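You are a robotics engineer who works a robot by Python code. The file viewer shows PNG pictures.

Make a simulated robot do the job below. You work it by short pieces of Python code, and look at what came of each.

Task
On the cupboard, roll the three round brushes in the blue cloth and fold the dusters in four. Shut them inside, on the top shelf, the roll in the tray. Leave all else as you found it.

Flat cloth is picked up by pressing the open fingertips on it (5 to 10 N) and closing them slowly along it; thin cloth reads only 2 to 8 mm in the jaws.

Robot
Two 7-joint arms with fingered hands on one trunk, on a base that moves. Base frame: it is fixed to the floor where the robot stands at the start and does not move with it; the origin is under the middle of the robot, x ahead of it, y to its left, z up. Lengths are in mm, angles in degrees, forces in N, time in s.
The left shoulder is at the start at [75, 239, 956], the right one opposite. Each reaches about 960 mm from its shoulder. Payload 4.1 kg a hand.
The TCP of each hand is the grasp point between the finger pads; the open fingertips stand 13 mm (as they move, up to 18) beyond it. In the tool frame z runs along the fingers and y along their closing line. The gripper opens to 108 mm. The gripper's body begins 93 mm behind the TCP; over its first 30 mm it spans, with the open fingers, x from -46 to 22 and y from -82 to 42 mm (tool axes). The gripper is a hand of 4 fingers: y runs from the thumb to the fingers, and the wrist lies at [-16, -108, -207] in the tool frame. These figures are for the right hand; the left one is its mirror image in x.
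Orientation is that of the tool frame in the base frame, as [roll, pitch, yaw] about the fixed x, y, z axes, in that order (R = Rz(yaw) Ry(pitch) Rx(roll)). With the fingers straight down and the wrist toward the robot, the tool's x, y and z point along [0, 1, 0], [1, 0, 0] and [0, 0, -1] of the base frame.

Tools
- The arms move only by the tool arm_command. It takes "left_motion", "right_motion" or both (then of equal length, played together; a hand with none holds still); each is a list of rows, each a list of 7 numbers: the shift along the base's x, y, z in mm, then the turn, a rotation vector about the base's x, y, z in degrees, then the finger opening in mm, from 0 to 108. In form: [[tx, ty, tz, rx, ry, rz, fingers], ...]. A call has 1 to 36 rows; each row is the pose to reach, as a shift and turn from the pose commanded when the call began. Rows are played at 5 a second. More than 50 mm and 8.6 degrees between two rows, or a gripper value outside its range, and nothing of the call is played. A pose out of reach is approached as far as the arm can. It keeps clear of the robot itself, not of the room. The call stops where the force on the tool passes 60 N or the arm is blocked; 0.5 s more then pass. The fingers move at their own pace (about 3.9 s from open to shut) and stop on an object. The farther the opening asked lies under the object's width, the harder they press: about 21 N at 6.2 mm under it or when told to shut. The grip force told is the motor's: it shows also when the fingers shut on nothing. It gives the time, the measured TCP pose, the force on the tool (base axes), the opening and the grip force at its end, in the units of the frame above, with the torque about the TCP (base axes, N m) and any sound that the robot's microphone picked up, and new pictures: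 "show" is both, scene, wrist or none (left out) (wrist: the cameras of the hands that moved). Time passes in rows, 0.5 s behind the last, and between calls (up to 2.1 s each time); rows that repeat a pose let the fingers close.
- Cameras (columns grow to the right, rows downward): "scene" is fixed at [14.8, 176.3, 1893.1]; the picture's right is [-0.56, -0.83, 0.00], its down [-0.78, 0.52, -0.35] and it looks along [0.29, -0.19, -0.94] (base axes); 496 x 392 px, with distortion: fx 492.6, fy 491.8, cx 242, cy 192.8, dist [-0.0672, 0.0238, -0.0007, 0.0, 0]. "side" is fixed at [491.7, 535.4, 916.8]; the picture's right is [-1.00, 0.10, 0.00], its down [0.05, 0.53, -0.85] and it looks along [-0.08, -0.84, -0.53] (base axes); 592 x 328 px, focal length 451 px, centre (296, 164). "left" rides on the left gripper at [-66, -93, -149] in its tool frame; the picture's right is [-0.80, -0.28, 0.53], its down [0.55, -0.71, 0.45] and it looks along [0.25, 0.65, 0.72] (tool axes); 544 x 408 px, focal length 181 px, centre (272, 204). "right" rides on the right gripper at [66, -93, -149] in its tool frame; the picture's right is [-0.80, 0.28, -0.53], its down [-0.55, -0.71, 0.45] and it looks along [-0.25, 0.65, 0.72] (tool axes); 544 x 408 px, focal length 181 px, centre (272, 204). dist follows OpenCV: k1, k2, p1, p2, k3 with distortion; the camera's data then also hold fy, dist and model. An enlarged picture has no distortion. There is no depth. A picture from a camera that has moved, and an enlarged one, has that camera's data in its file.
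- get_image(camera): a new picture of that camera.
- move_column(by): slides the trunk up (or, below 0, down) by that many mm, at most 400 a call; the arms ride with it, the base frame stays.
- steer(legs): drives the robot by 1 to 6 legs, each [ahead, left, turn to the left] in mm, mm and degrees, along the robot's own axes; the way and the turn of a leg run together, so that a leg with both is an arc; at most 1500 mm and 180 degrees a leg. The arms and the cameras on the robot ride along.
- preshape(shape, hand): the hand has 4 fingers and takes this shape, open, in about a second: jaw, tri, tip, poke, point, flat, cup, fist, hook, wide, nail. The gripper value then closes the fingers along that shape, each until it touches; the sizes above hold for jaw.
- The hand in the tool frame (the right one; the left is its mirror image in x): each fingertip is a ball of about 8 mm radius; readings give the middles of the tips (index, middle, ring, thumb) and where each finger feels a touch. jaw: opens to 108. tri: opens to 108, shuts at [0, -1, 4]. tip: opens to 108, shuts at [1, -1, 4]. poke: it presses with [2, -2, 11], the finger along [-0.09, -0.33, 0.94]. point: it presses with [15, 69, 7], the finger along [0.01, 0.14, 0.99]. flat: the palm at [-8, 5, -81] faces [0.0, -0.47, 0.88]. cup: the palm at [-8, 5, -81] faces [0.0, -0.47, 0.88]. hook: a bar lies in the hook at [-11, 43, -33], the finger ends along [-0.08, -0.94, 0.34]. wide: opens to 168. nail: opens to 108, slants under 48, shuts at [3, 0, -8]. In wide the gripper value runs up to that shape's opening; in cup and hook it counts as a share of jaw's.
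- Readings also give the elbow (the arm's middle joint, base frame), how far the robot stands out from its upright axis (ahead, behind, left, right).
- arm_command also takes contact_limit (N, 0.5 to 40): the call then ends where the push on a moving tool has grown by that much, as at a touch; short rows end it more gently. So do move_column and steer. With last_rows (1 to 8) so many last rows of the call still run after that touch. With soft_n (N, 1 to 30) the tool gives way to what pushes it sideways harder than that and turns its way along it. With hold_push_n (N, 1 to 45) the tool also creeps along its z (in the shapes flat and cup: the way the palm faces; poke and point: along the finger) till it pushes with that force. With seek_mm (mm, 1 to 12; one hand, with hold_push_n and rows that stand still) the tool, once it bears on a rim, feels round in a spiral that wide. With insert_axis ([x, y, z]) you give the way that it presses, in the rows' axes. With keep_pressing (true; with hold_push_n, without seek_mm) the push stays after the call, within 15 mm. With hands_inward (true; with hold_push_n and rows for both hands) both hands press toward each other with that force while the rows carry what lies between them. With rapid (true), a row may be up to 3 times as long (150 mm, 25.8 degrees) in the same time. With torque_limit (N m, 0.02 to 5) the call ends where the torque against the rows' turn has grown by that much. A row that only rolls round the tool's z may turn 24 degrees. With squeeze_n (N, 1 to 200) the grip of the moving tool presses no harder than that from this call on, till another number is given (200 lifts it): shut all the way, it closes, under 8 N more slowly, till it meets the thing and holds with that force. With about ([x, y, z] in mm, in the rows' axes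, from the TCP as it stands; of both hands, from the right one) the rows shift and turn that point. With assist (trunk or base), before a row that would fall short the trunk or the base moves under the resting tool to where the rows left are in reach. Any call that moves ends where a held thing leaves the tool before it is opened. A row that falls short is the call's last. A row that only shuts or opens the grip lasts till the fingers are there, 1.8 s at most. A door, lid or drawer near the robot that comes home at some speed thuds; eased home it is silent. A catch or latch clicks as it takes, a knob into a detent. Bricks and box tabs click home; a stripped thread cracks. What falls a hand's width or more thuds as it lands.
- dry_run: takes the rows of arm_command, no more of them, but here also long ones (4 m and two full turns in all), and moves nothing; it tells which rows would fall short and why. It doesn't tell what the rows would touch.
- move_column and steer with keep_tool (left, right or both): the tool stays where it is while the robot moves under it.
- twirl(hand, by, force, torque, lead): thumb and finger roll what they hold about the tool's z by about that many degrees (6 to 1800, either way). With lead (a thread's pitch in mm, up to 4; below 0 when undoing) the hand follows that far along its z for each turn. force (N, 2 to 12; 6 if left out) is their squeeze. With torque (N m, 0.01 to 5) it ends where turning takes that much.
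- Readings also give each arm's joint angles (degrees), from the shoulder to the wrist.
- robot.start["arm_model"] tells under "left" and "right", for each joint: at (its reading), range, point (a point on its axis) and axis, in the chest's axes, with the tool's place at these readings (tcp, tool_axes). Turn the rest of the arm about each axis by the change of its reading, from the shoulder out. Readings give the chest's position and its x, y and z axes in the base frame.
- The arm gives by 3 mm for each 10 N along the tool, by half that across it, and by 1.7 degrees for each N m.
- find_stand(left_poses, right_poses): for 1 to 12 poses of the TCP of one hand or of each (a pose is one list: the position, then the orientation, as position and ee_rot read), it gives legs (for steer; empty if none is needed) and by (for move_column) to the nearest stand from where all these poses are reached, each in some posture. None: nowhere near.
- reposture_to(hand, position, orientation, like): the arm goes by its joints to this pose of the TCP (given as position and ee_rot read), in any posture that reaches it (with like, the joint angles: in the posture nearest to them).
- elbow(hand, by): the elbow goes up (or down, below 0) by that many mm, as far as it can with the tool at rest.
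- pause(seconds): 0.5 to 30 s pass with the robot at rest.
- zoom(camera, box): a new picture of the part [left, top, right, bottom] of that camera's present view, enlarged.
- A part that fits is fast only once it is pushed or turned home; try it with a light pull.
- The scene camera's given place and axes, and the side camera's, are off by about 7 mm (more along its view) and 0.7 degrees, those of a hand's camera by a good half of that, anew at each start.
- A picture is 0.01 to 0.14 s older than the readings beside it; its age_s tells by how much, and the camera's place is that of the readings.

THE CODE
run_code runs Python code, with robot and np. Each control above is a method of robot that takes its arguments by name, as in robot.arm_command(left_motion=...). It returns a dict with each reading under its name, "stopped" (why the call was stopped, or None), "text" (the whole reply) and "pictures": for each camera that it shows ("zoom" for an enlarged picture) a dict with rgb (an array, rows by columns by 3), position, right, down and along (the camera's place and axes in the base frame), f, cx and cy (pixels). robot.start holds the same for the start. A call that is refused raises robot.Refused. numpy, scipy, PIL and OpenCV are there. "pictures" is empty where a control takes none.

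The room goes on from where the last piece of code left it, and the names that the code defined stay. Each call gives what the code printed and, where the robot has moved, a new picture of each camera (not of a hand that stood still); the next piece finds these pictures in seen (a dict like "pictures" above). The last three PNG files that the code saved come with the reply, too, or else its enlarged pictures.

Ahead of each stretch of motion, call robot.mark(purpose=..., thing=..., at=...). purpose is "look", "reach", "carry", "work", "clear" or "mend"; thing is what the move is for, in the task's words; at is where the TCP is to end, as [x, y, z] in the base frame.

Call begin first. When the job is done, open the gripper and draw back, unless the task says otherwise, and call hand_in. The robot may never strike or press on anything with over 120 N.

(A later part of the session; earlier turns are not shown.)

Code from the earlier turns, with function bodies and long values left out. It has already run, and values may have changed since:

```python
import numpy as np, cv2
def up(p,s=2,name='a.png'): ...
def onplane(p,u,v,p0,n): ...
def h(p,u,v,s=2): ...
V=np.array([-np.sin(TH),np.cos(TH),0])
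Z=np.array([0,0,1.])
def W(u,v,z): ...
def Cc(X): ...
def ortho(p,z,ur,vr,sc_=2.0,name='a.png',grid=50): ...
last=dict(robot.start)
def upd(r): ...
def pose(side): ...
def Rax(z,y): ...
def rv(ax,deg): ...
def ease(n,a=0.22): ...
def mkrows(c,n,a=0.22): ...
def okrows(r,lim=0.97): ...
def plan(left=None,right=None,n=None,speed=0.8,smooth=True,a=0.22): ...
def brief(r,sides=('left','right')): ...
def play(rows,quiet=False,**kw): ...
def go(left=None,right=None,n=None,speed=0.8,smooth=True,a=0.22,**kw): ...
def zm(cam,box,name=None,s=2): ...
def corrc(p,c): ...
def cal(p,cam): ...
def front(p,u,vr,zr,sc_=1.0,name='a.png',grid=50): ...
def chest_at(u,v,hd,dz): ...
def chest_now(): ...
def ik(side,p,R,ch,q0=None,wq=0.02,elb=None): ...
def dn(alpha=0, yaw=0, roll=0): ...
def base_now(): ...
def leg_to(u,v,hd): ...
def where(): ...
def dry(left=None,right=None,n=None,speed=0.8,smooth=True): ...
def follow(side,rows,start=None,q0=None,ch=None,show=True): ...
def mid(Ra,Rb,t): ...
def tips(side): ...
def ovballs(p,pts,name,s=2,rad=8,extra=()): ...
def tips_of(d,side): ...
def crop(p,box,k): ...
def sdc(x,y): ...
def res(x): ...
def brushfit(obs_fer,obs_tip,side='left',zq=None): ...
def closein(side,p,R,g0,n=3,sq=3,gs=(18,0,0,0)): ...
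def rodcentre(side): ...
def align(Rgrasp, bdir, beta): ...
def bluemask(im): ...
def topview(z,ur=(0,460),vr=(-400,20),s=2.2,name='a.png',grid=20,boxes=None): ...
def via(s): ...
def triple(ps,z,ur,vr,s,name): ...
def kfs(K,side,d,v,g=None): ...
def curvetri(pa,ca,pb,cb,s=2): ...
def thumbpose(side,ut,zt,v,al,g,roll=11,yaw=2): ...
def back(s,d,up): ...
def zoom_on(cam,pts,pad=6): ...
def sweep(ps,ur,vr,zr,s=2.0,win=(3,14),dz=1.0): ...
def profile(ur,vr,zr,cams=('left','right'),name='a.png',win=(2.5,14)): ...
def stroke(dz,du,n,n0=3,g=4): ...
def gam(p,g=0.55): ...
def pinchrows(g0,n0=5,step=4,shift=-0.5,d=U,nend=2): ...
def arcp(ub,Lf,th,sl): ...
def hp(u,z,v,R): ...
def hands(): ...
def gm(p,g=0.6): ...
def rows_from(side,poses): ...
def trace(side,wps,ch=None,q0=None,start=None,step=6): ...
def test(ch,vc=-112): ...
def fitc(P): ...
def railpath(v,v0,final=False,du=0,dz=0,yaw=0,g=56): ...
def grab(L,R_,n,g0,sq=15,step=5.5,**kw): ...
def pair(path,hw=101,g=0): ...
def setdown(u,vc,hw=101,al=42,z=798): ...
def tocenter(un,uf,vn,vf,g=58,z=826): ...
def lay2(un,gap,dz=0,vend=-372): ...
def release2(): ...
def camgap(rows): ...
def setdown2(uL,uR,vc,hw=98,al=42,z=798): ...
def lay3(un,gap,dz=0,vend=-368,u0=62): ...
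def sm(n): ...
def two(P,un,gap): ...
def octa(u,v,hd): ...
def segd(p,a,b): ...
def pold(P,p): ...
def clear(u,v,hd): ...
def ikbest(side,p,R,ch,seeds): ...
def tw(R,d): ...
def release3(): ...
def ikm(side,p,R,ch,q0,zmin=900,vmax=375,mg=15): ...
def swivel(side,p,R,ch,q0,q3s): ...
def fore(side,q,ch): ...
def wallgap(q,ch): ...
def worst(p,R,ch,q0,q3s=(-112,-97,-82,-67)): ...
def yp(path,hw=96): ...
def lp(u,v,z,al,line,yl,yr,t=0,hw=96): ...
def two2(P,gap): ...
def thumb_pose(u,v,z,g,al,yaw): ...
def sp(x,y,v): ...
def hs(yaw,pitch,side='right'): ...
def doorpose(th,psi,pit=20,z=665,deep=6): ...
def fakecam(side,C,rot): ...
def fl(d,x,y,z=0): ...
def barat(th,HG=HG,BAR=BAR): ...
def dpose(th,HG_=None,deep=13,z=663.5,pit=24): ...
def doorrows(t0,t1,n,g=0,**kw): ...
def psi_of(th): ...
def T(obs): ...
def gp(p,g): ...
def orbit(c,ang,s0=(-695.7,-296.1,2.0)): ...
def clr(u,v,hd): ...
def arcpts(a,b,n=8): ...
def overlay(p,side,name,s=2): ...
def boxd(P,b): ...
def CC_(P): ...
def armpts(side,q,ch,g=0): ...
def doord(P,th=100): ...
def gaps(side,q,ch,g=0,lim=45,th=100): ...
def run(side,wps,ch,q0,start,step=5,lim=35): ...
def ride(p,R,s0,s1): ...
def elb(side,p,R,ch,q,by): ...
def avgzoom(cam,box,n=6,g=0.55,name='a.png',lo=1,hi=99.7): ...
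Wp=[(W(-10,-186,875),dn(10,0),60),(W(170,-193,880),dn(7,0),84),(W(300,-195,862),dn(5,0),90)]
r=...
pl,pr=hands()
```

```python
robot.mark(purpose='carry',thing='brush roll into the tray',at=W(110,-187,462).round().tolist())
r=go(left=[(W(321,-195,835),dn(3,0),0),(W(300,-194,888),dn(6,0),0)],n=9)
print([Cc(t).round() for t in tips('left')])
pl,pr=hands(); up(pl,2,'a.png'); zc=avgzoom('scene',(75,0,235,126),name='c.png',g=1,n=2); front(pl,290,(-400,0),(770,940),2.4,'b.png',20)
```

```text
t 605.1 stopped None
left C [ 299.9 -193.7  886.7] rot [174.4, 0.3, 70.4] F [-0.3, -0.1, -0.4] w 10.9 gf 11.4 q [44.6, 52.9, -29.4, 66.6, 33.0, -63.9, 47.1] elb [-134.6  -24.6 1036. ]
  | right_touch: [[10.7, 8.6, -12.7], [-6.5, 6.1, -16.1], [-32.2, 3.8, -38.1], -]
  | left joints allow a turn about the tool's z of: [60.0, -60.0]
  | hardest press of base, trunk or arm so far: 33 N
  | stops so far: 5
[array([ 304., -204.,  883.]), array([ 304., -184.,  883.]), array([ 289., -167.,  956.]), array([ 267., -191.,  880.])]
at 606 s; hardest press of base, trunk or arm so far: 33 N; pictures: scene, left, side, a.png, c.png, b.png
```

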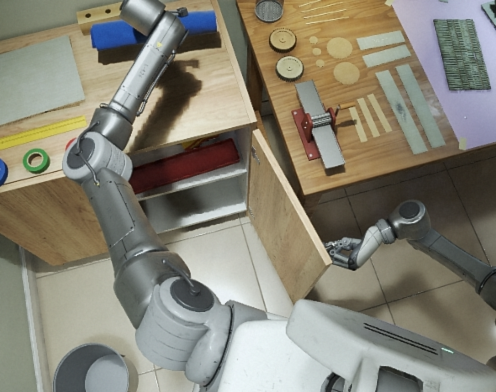

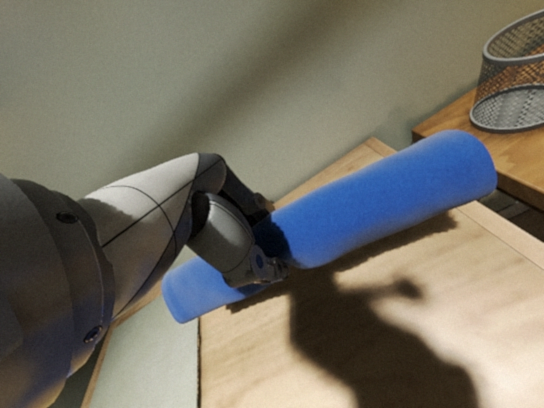

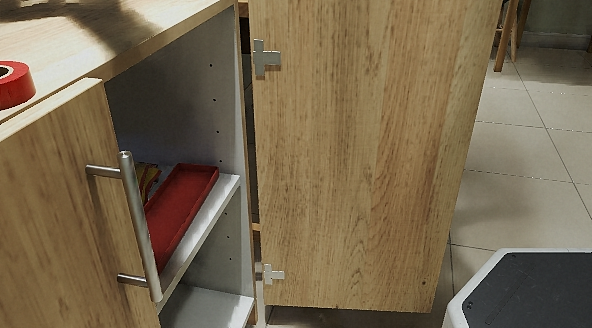

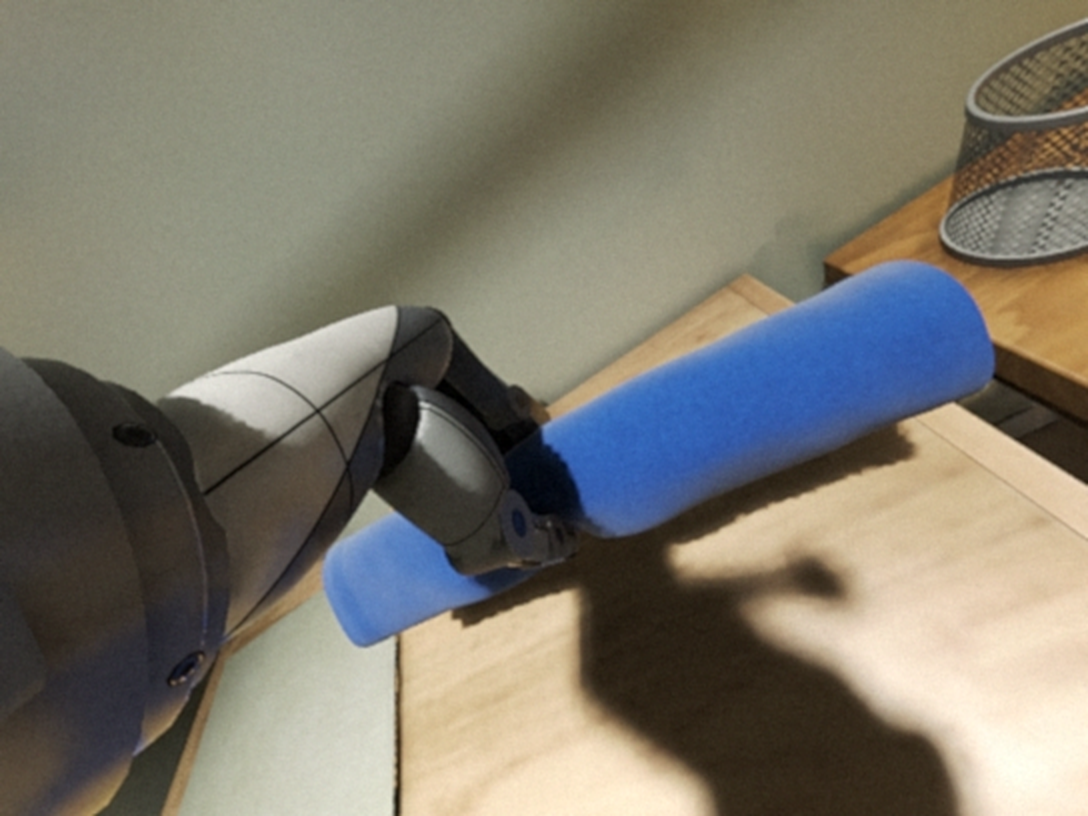

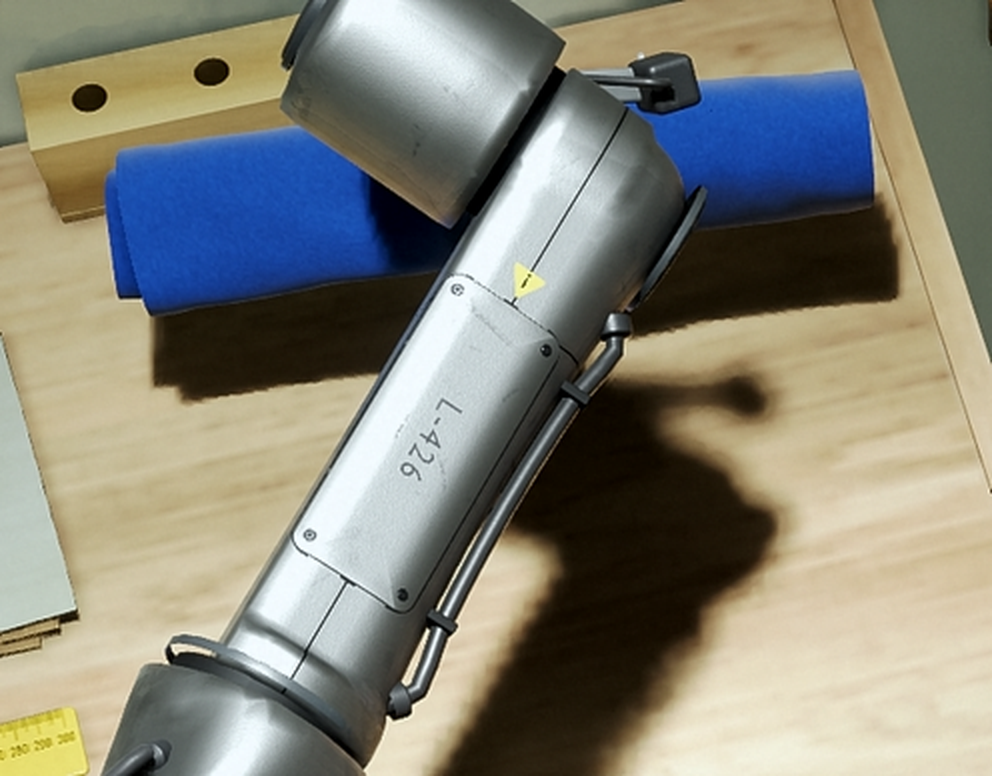

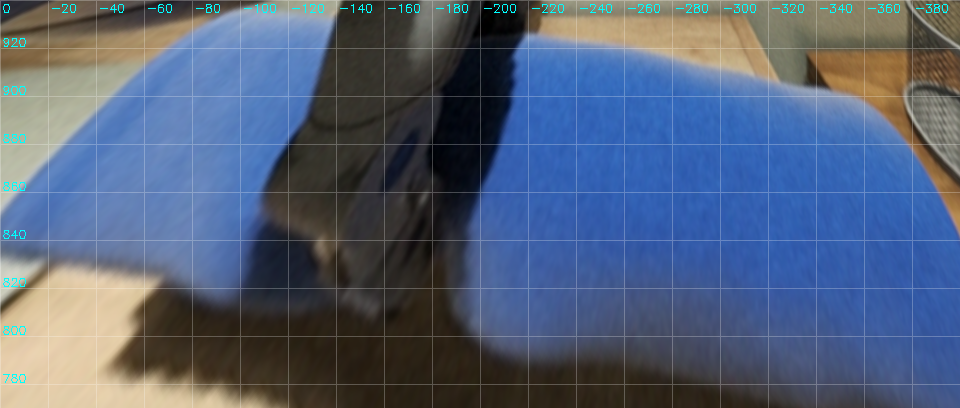

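```python
for z in (890,870,850):
    print(z,[Cc(onplane(*h(zc,x,y),W(0,0,z),Z)).round() for x,y in[(105,180),(118,297),(150,314),(860,72),(872,208)]],[Cc(onplane(*h(pl,x,y),W(0,0,z),Z)).round() for x,y in[(362,646),(992,385)]])
Wc=[(W(100,-191,893),dn(9,0),0),(W(-38,-188,882),dn(11,0),0),(W(-62,-187,790),dn(11,0),0),(W(-62,-187,620),dn(9,0),0)]
q=run('left',Wc,chest_now(),last['left_joint angles'],pose('left'),lim=30); dry(Wc)
```

```text
890 [array([324., -39., 890.]), array([264., -35., 890.]), array([253., -46., 890.]), array([ 298., -356.,  890.]), array([ 229., -344.,  890.])] [array([262., -67., 890.]), array([ 238., -344.,  890.])]
870 [array([342., -36., 870.]), array([281., -32., 870.]), array([269., -44., 870.]), array([ 316., -359.,  870.]), array([ 245., -347.,  870.])] [array([273., -39., 870.]), array([ 245., -356.,  870.])]
850 [array([360., -33., 850.]), array([298., -29., 850.]), array([286., -41., 850.]), array([ 333., -363.,  850.]), array([ 261., -350.,  850.])] [array([284., -10., 850.]), array([ 253., -368.,  850.])]
   [ 100. -191.  893.] [ 17.  61. -20. 117.  22. -83.  69.] e 0 el [-219.  100.  991.] wr [ -39. -175. 1080.] {}
   [ -38. -188.  882.] [  4.  60. -22. 140.   9. -95.  78.] e 0 el [-279.  138.  966.] wr [-184. -172. 1065.] {}
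   [ -62. -187.  790.] [ -4.  54. -30. 133.  -5. -85.  81.] e 0 el [-327.  142.  930.] wr [-208. -171.  973.] {}
   [ -62. -187.  620.] [ -6.  45. -38. 107. -18. -64.  88.] e 0 el [-369.  112.  880.] wr [-201. -171.  808.] {}
18 rows: every row is in reach
at 606 s; hardest press of base, trunk or arm so far: 33 N; pictures: scene, side
```

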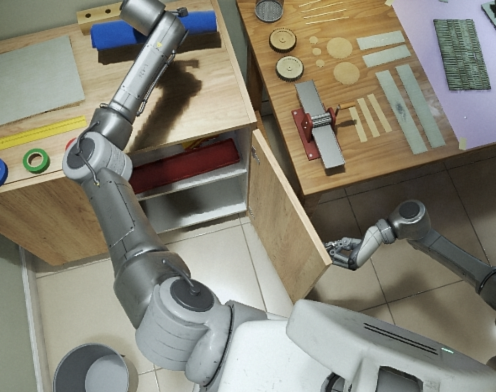

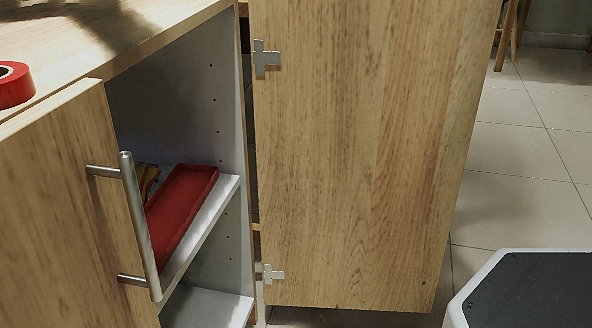

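```python
Wc=[(W(100,-190,895),dn(9,3),0),(W(-36,-186,884),dn(11,4),0),(W(-60,-184,790),dn(11,4),0),(W(-58,-184,610),dn(8,5),0)]
r=go(left=Wc,speed=0.5)
print([Cc(t).round() for t in tips('left')])
pl,pr=hands(); up(pl,2,'a.png'); zc=avgzoom('scene',(105,115,275,249),name='c.png',g=0.8,n=2); zs=avgzoom('side',(110,90,370,328),name='b.png',g=0.7,n=2)
```

```text
t 612.9 stopped None
left C [ -57.2 -184.4  609.9] rot [172.1, -0.2, 75.1] F [-1.0, -0.5, -1.2] w 9.9 gf 11.3 q [-3.6, 44.4, -39.7, 104.8, -16.2, -68.0, 92.4] elb [-359.6  103.5  879. ]
  | right_touch: [[10.9, 8.4, -11.6], [-6.3, 6.3, -16.1], [-32.6, 3.8, -37.6], -]
  | left joints allow a turn about the tool's z of: [360.0, -180.0]
  | hardest press of base, trunk or arm so far: 33 N
  | stops so far: 5
[array([ -52., -194.,  606.]), array([ -53., -174.,  606.]), array([ -73., -159.,  679.]), array([ -89., -184.,  601.])]
at 614 s; hardest press of base, trunk or arm so far: 33 N; pictures: scene, left, side, a.png, c.png, b.png
```

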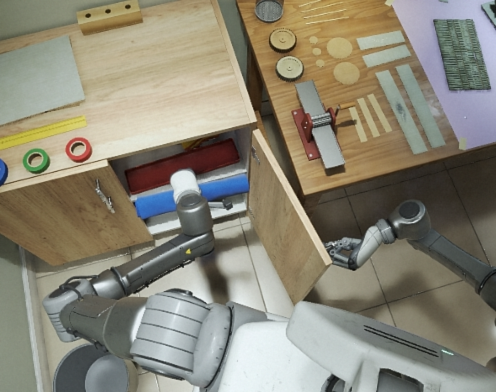

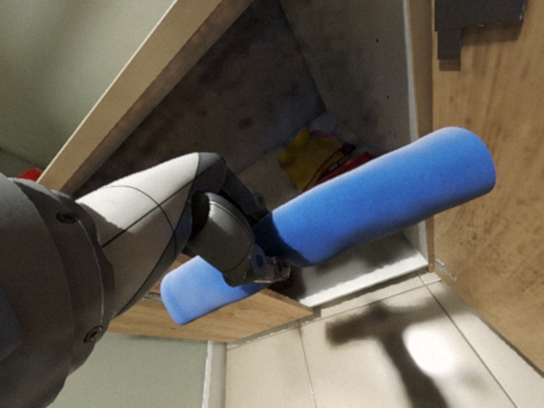

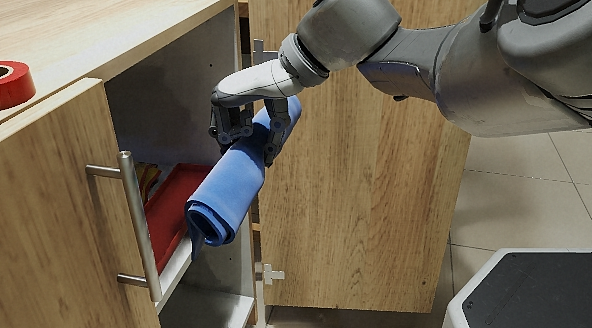

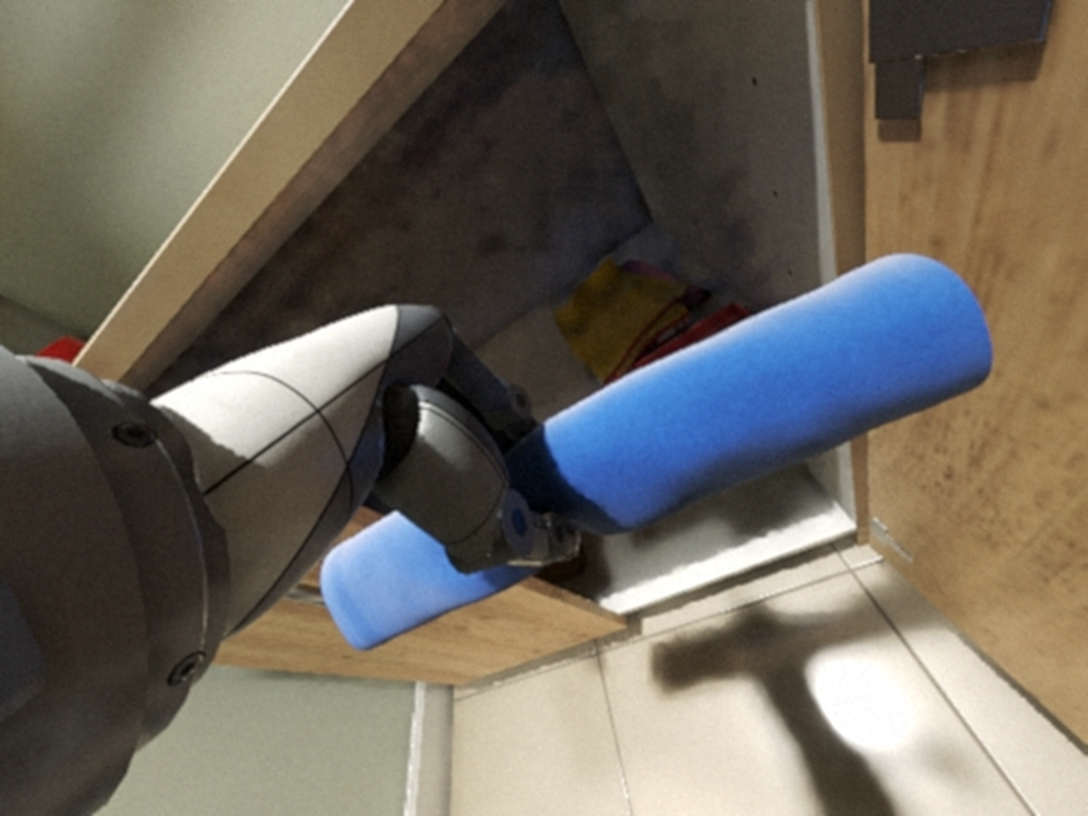

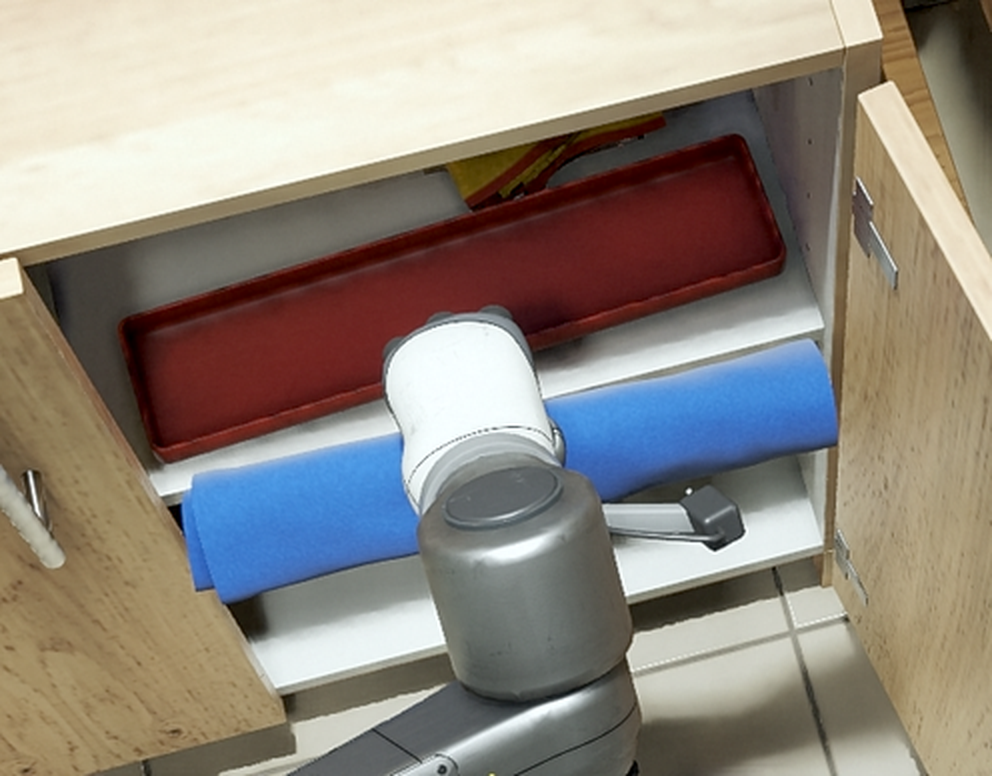

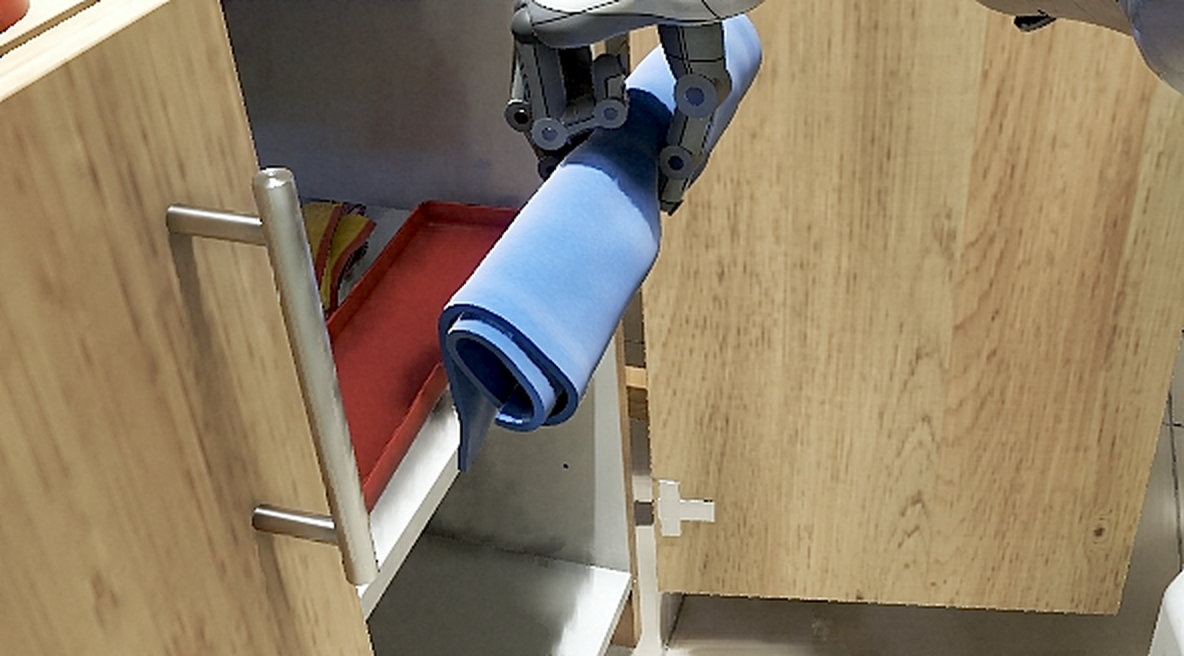

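```python
print('inner tip',T([h(zc,197,589),h(zs,530,430)]),'outer front',T([h(zc,222,603),h(zs,575,405)]),'outer rear',T([h(zc,194,476),h(zs,443,318)]))
for v in(-25,-35,-50): print(v,[Cc(onplane(*h(zs,x,y),W(0,v,0),V)).round() for x,y in[(463,471),(530,432),(580,400),(440,325),(460,304)]])
print('right end',T([h(zc,835,443),h(pl,990,365)]),T([h(zc,815,340),h(pl,895,254)]))
ortho(zc,600,(-130,20),(-400,20),2.3,'a.png',20)
front(zs,-40,(-400,20),(500,680),2.3,'b.png',20)
```

```text
inner tip (array([-84.3, -25.2, 585.1]), [1.0, 1.0]) outer front (array([-98.3, -36.5, 592. ]), [0.2, 0.2]) outer rear (array([-43.8, -39.5, 622.9]), [0.5, 0.5])
-25 [array([-51., -25., 556.]), array([-83., -25., 584.]), array([-106.,  -25.,  606.]), array([-51., -25., 631.]), array([-61., -25., 643.])]
-35 [array([-45., -35., 545.]), array([-78., -35., 575.]), array([-101.,  -35.,  596.]), array([-45., -35., 623.]), array([-55., -35., 635.])]
-50 [array([-36., -50., 529.]), array([-71., -50., 560.]), array([-95., -50., 582.]), array([-36., -50., 610.]), array([-47., -50., 623.])]
right end (array([-103.1, -340.7,  614.2]), [0.1, 0.1]) (array([ -56.9, -346. ,  628.4]), [3.2, 3.2])
at 614 s; hardest press of base, trunk or arm so far: 33 N; pictures: a.png, b.png
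```

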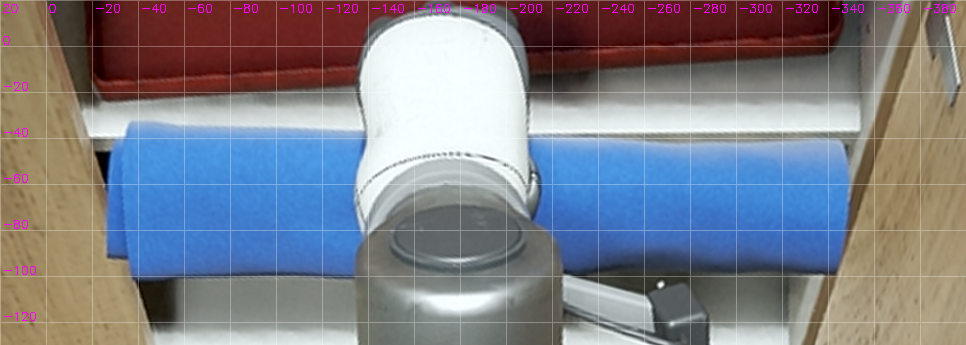

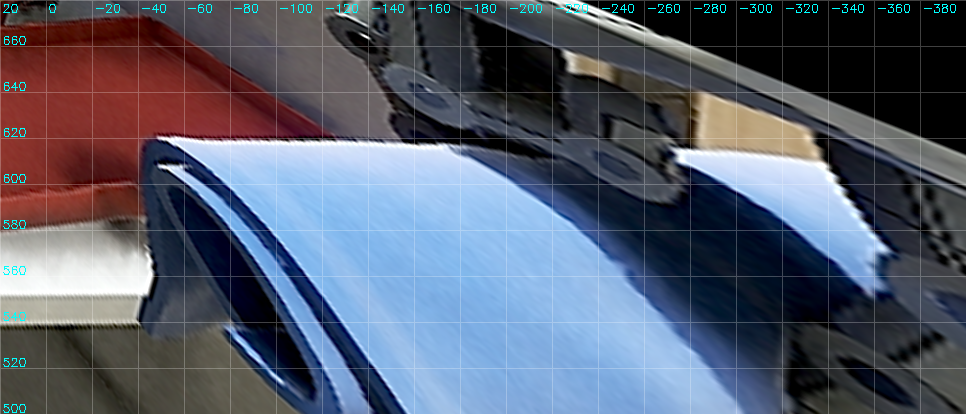

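```python
Wd=[(W(-15,-186,548),dn(7,7),0),(W(35,-186,513),dn(6,8.5),0),(W(68,-185,499),dn(5,8.7),0),(W(102,-184,490),dn(5,8.7),0)]
q=run('left',Wd+[(W(116,-183,469),dn(5,8.7),10)],chest_now(),last['left_joint angles'],pose('left'),lim=30)
if dry(Wd+[(W(116,-183,466),dn(5,8.7),0)]):
    r=go(left=Wd,n=14)
    pl,pr=hands(); up(gp(pl,0.7),2,'a.png'); zc=avgzoom('scene',(105,115,275,249),name='c.png',g=0.7,n=2); zs=avgzoom('side',(110,110,290,290),name='b.png',g=0.6,n=2)
```

```text
[ -15. -186.  548.] [  2.  40. -41.  88. -16. -59.  95.] e 0 el [-340.   63.  860.] wr [-149. -186.  740.] {}
   [  35. -186.  513.] [  9.  37. -41.  72. -14. -51.  96.] e 0 el [-312.   23.  854.] wr [ -95. -189.  708.] {}
   [  68. -185.  499.] [ 13.  35. -42.  62. -10. -45.  95.] e 0 el [-291.   -3.  856.] wr [ -59. -188.  696.] {'thumb-tray': 25, 'fingers-tray': 27}
   [ 102. -184.  490.] [ 18.  33. -43.  52.  -9. -39.  94.] e 0 el [-270.  -34.  860.] wr [ -25. -187.  687.] {'thumb-tray': 16, 'fingers-tray': 18, 'fingers-stack': 19}
   [ 116. -183.  469.] [ 22.  29. -44.  39. -11. -32.  97.] e 0 el [-261.  -69.  858.] wr [ -11. -186.  666.] {'thumb-tray': -5, 'fingers-stack': -3, 'fingers-tray': -1, 'thumb-shelf': 14, 'fingers-shelf': 18}
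7 rows: every row is in reach
t 617.1 stopped None
left C [ 101.5 -184.1  489.9] rot [174.9, 0.3, 78.8] F [-1.1, -1.4, -0.9] w 9.9 gf 11.2 q [17.8, 33.1, -42.2, 52.5, -9.4, -39.4, 94.0] elb [-273.9  -30.4  859. ]
  | right_touch: [[10.3, 8.5, -12.0], [-5.6, 5.8, -15.9], [-32.4, 3.5, -37.8], -]
  | left joints allow a turn about the tool's z of: [70.0, -60.0]
  | hardest press of base, trunk or arm so far: 33 N
  | stops so far: 5
at 617 s; hardest press of base, trunk or arm so far: 33 N; pictures: scene, left, side, a.png, c.png, b.png
```

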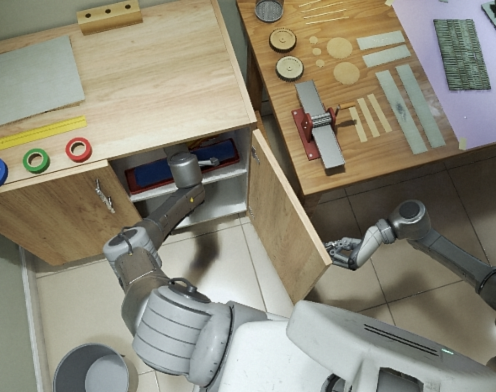

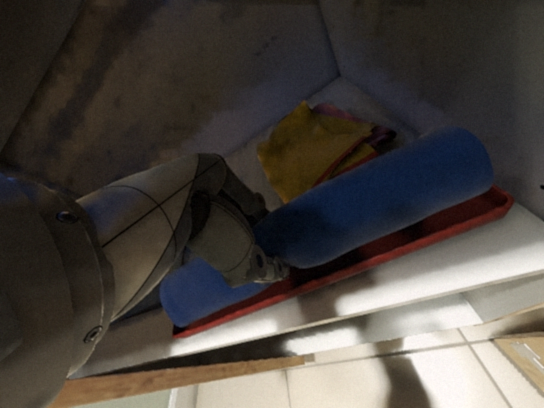

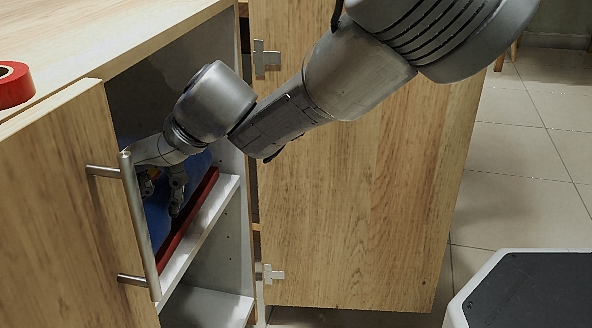

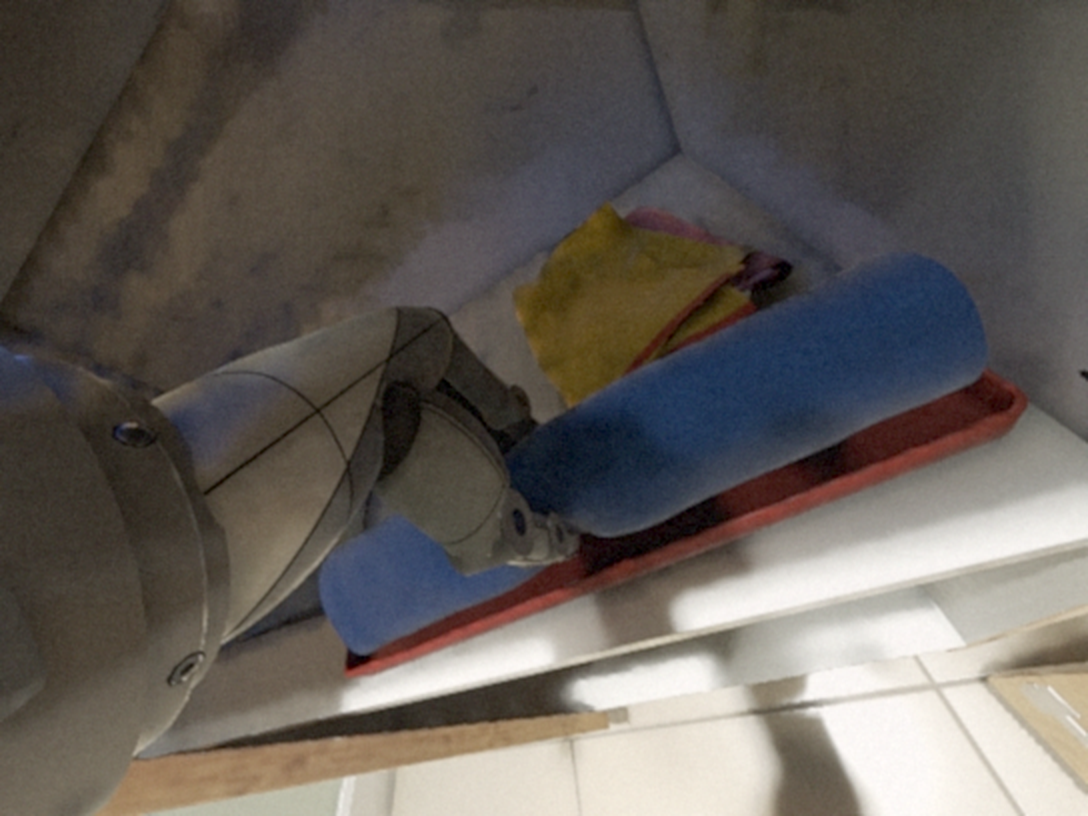

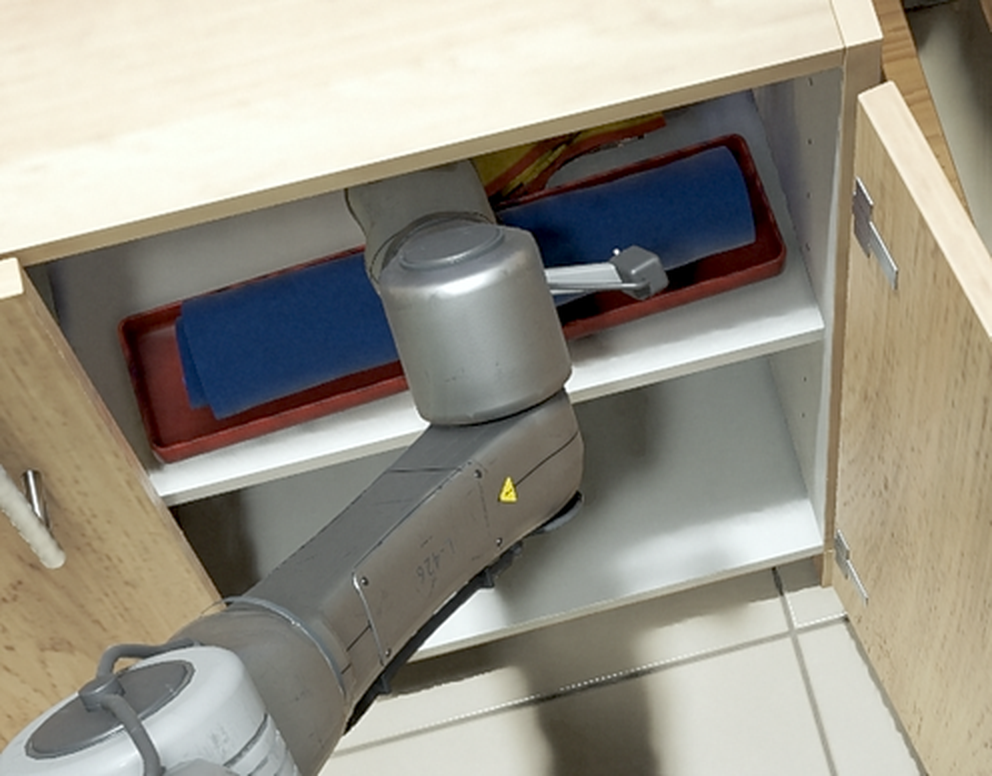

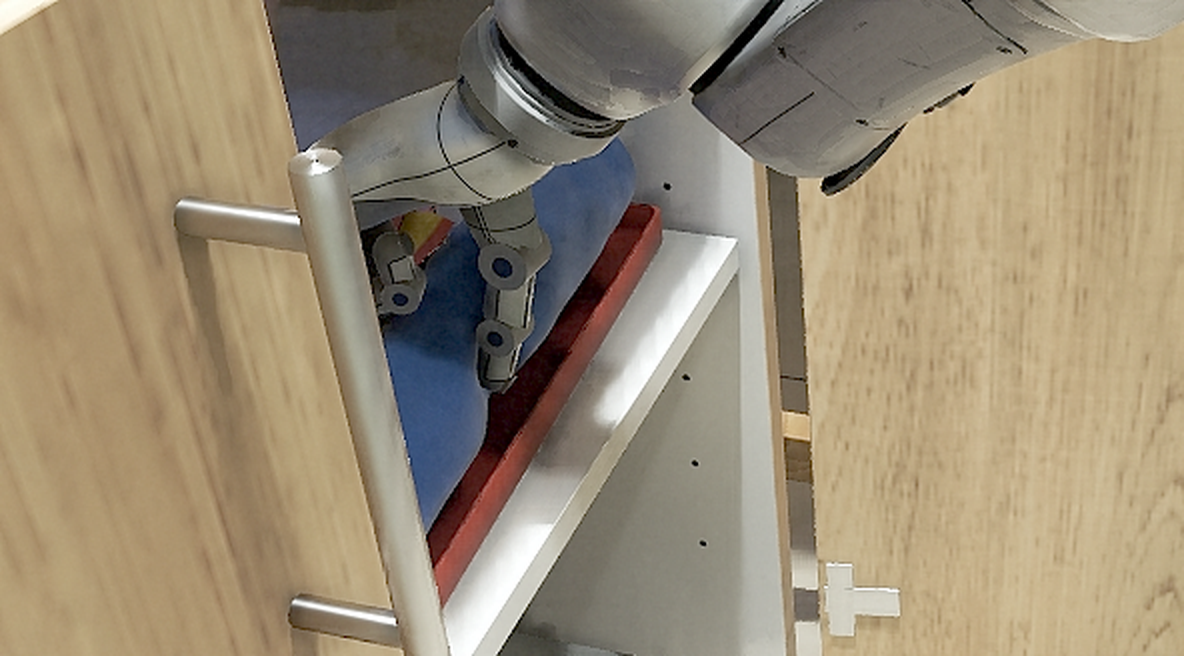

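```python
r=go(left=[(W(110,-182,479),dn(5,9.3),0),(W(116,-181,463),dn(4,9.5),0)],n=6,contact_limit=6)
print([Cc(t).round() for t in tips('left')])
pl,pr=hands(); up(gp(pl,0.7),2,'a.png'); zc=avgzoom('scene',(115,125,255,235),name='c.png',g=0.6,n=2); zs=avgzoom('side',(110,110,290,290),name='b.png',g=0.6,n=2)
```

```text
t 619.3 stopped None
left C [ 116.3 -181.4  465. ] rot [176.0, -0.1, 79.6] F [0.0, 1.4, 4.4] w 9.9 gf 10.7 q [22.6, 28.7, -43.2, 37.6, -9.3, -31.8, 94.9] elb [-261.8  -72.7  858. ]
  | right_touch: [[11.1, 8.5, -12.2], [-5.7, 6.2, -16.0], [-32.1, 3.7, -38.1], -]
  | left joints allow a turn about the tool's z of: [50.0, -30.0]
  | hardest press of base, trunk or arm so far: 33 N
  | stops so far: 5
[array([ 122., -190.,  460.]), array([ 119., -171.,  460.]), array([ 103., -156.,  535.]), array([  84., -184.,  458.])]
at 620 s; hardest press of base, trunk or arm so far: 33 N; pictures: scene, left, side, a.png, c.png, b.png
```

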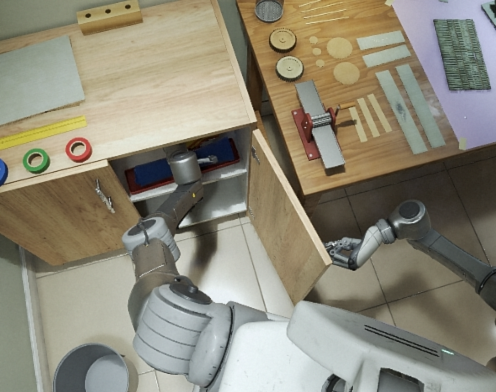

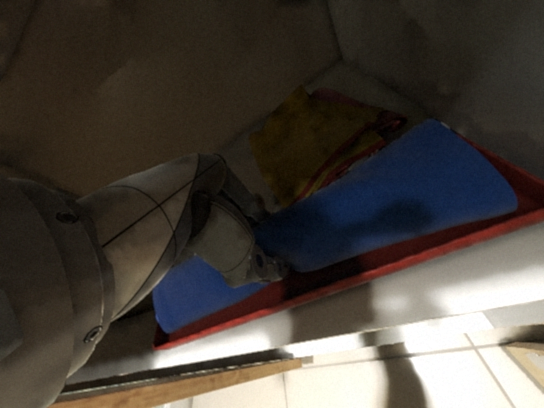

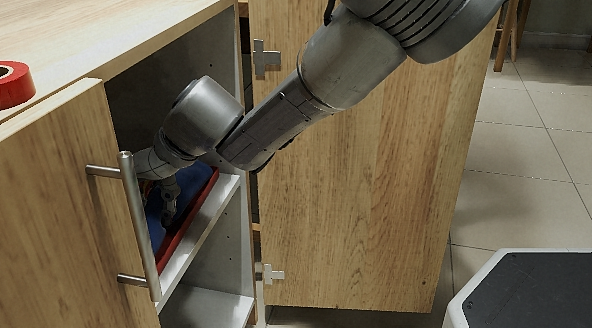

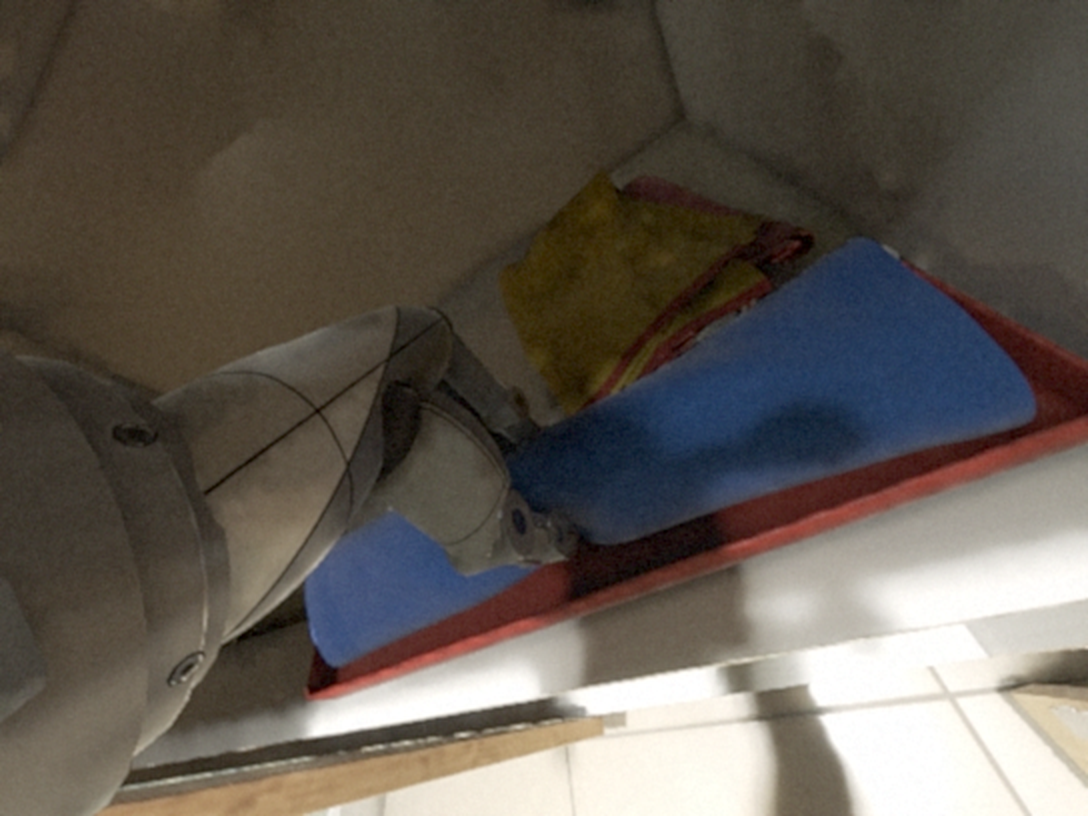

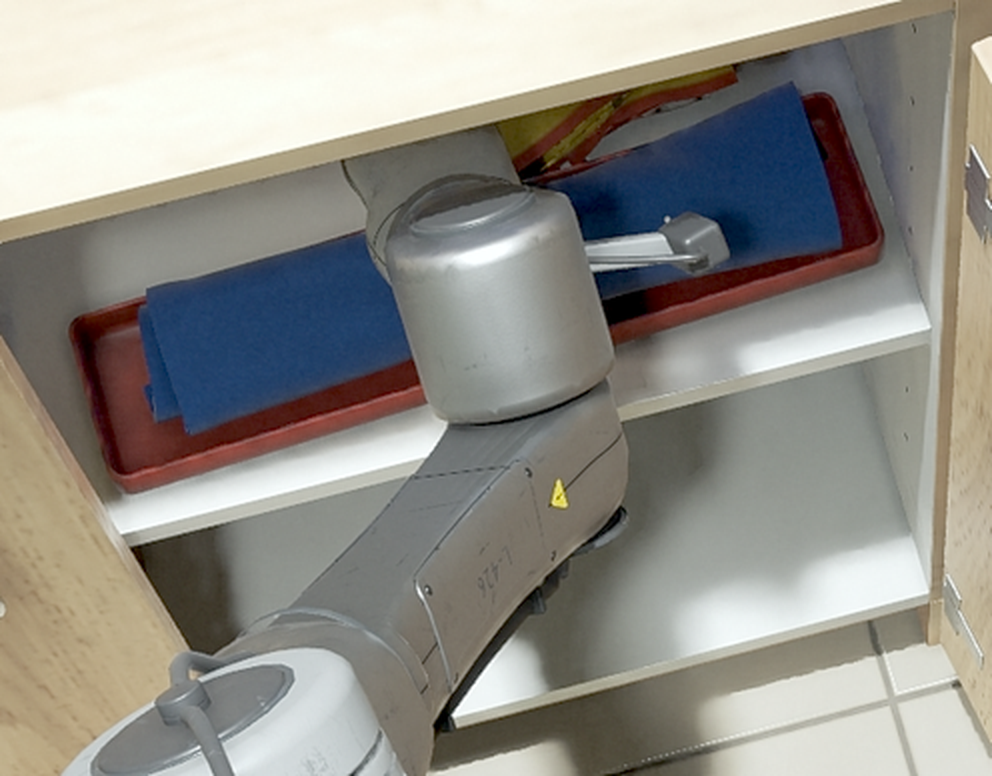

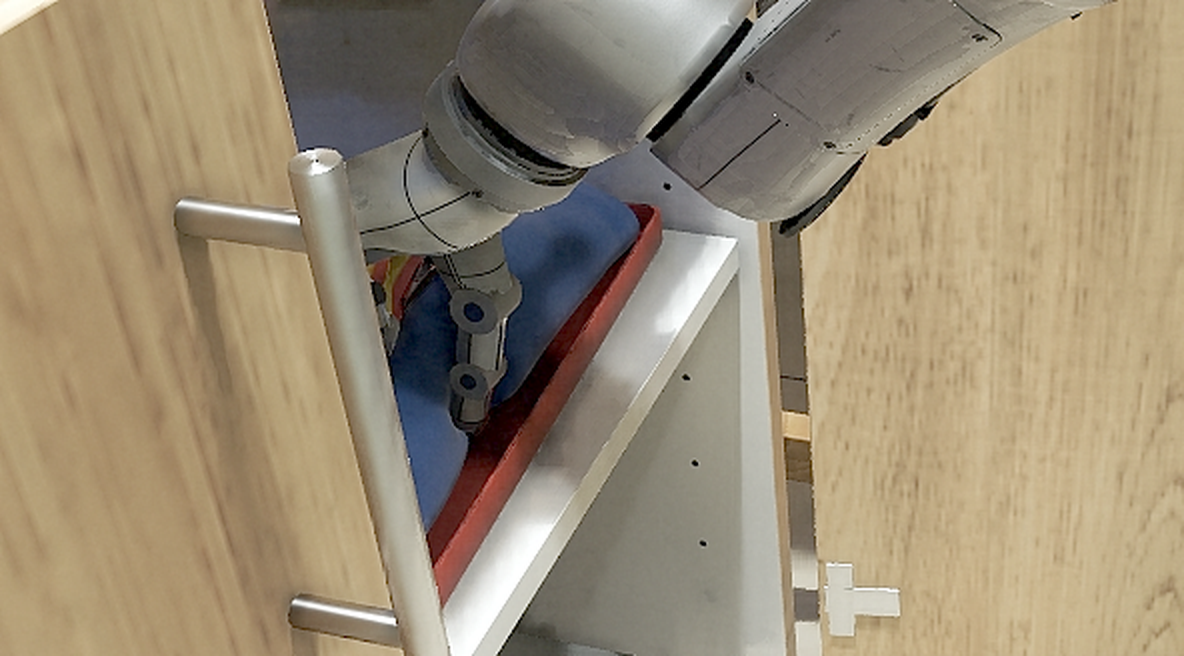

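```python
robot.mark(purpose='clear',thing='brush roll in the tray',at=W(-60,-170,620).round().tolist())
p0,R0=pose('left')
rows=np.array([np.r_[W(u,-181,z)-p0,0,0,0,g] for u,z,g in[(113,465,0),(109,465,0),(108,467,24),(107,470,38),(106,473,48),(106,475,54),(106,476,56),(106,478,58),(106,486,62),(106,498,66),(105,512,68),(103,524,68)]])
r=play({'left':rows})
print([Cc(t).round() for t in tips('left')])
pl,pr=hands(); up(gp(pl,0.7),2,'a.png'); zc=avgzoom('scene',(115,125,255,235),name='c.png',g=0.6,n=2); zs=avgzoom('side',(110,110,290,290),name='b.png',g=0.6,n=2)
```

```text
t 622.4 stopped None
left C [ 102.1 -180.4  522.7] rot [175.9, -0.1, 79.5] F [-0.1, 1.1, -0.8] w 66.3 gf 0.1 q [16.6, 37.2, -41.6, 62.3, -3.7, -46.4, 89.9] elb [-269.2   -5.2  871. ]
  | right_touch: [[11.2, 8.1, -12.2], [-6.2, 5.0, -16.4], [-31.3, 3.7, -37.8], -]
  | left joints allow a turn about the tool's z of: [90.0, -70.0]
  | hardest press of base, trunk or arm so far: 33 N
  | stops so far: 5
[array([ 146., -183.,  522.]), array([ 142., -165.,  521.]), array([  85., -156.,  582.]), array([  61., -183.,  517.])]
at 622 s; hardest press of base, trunk or arm so far: 33 N; pictures: scene, left, side, a.png, c.png, b.png
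```

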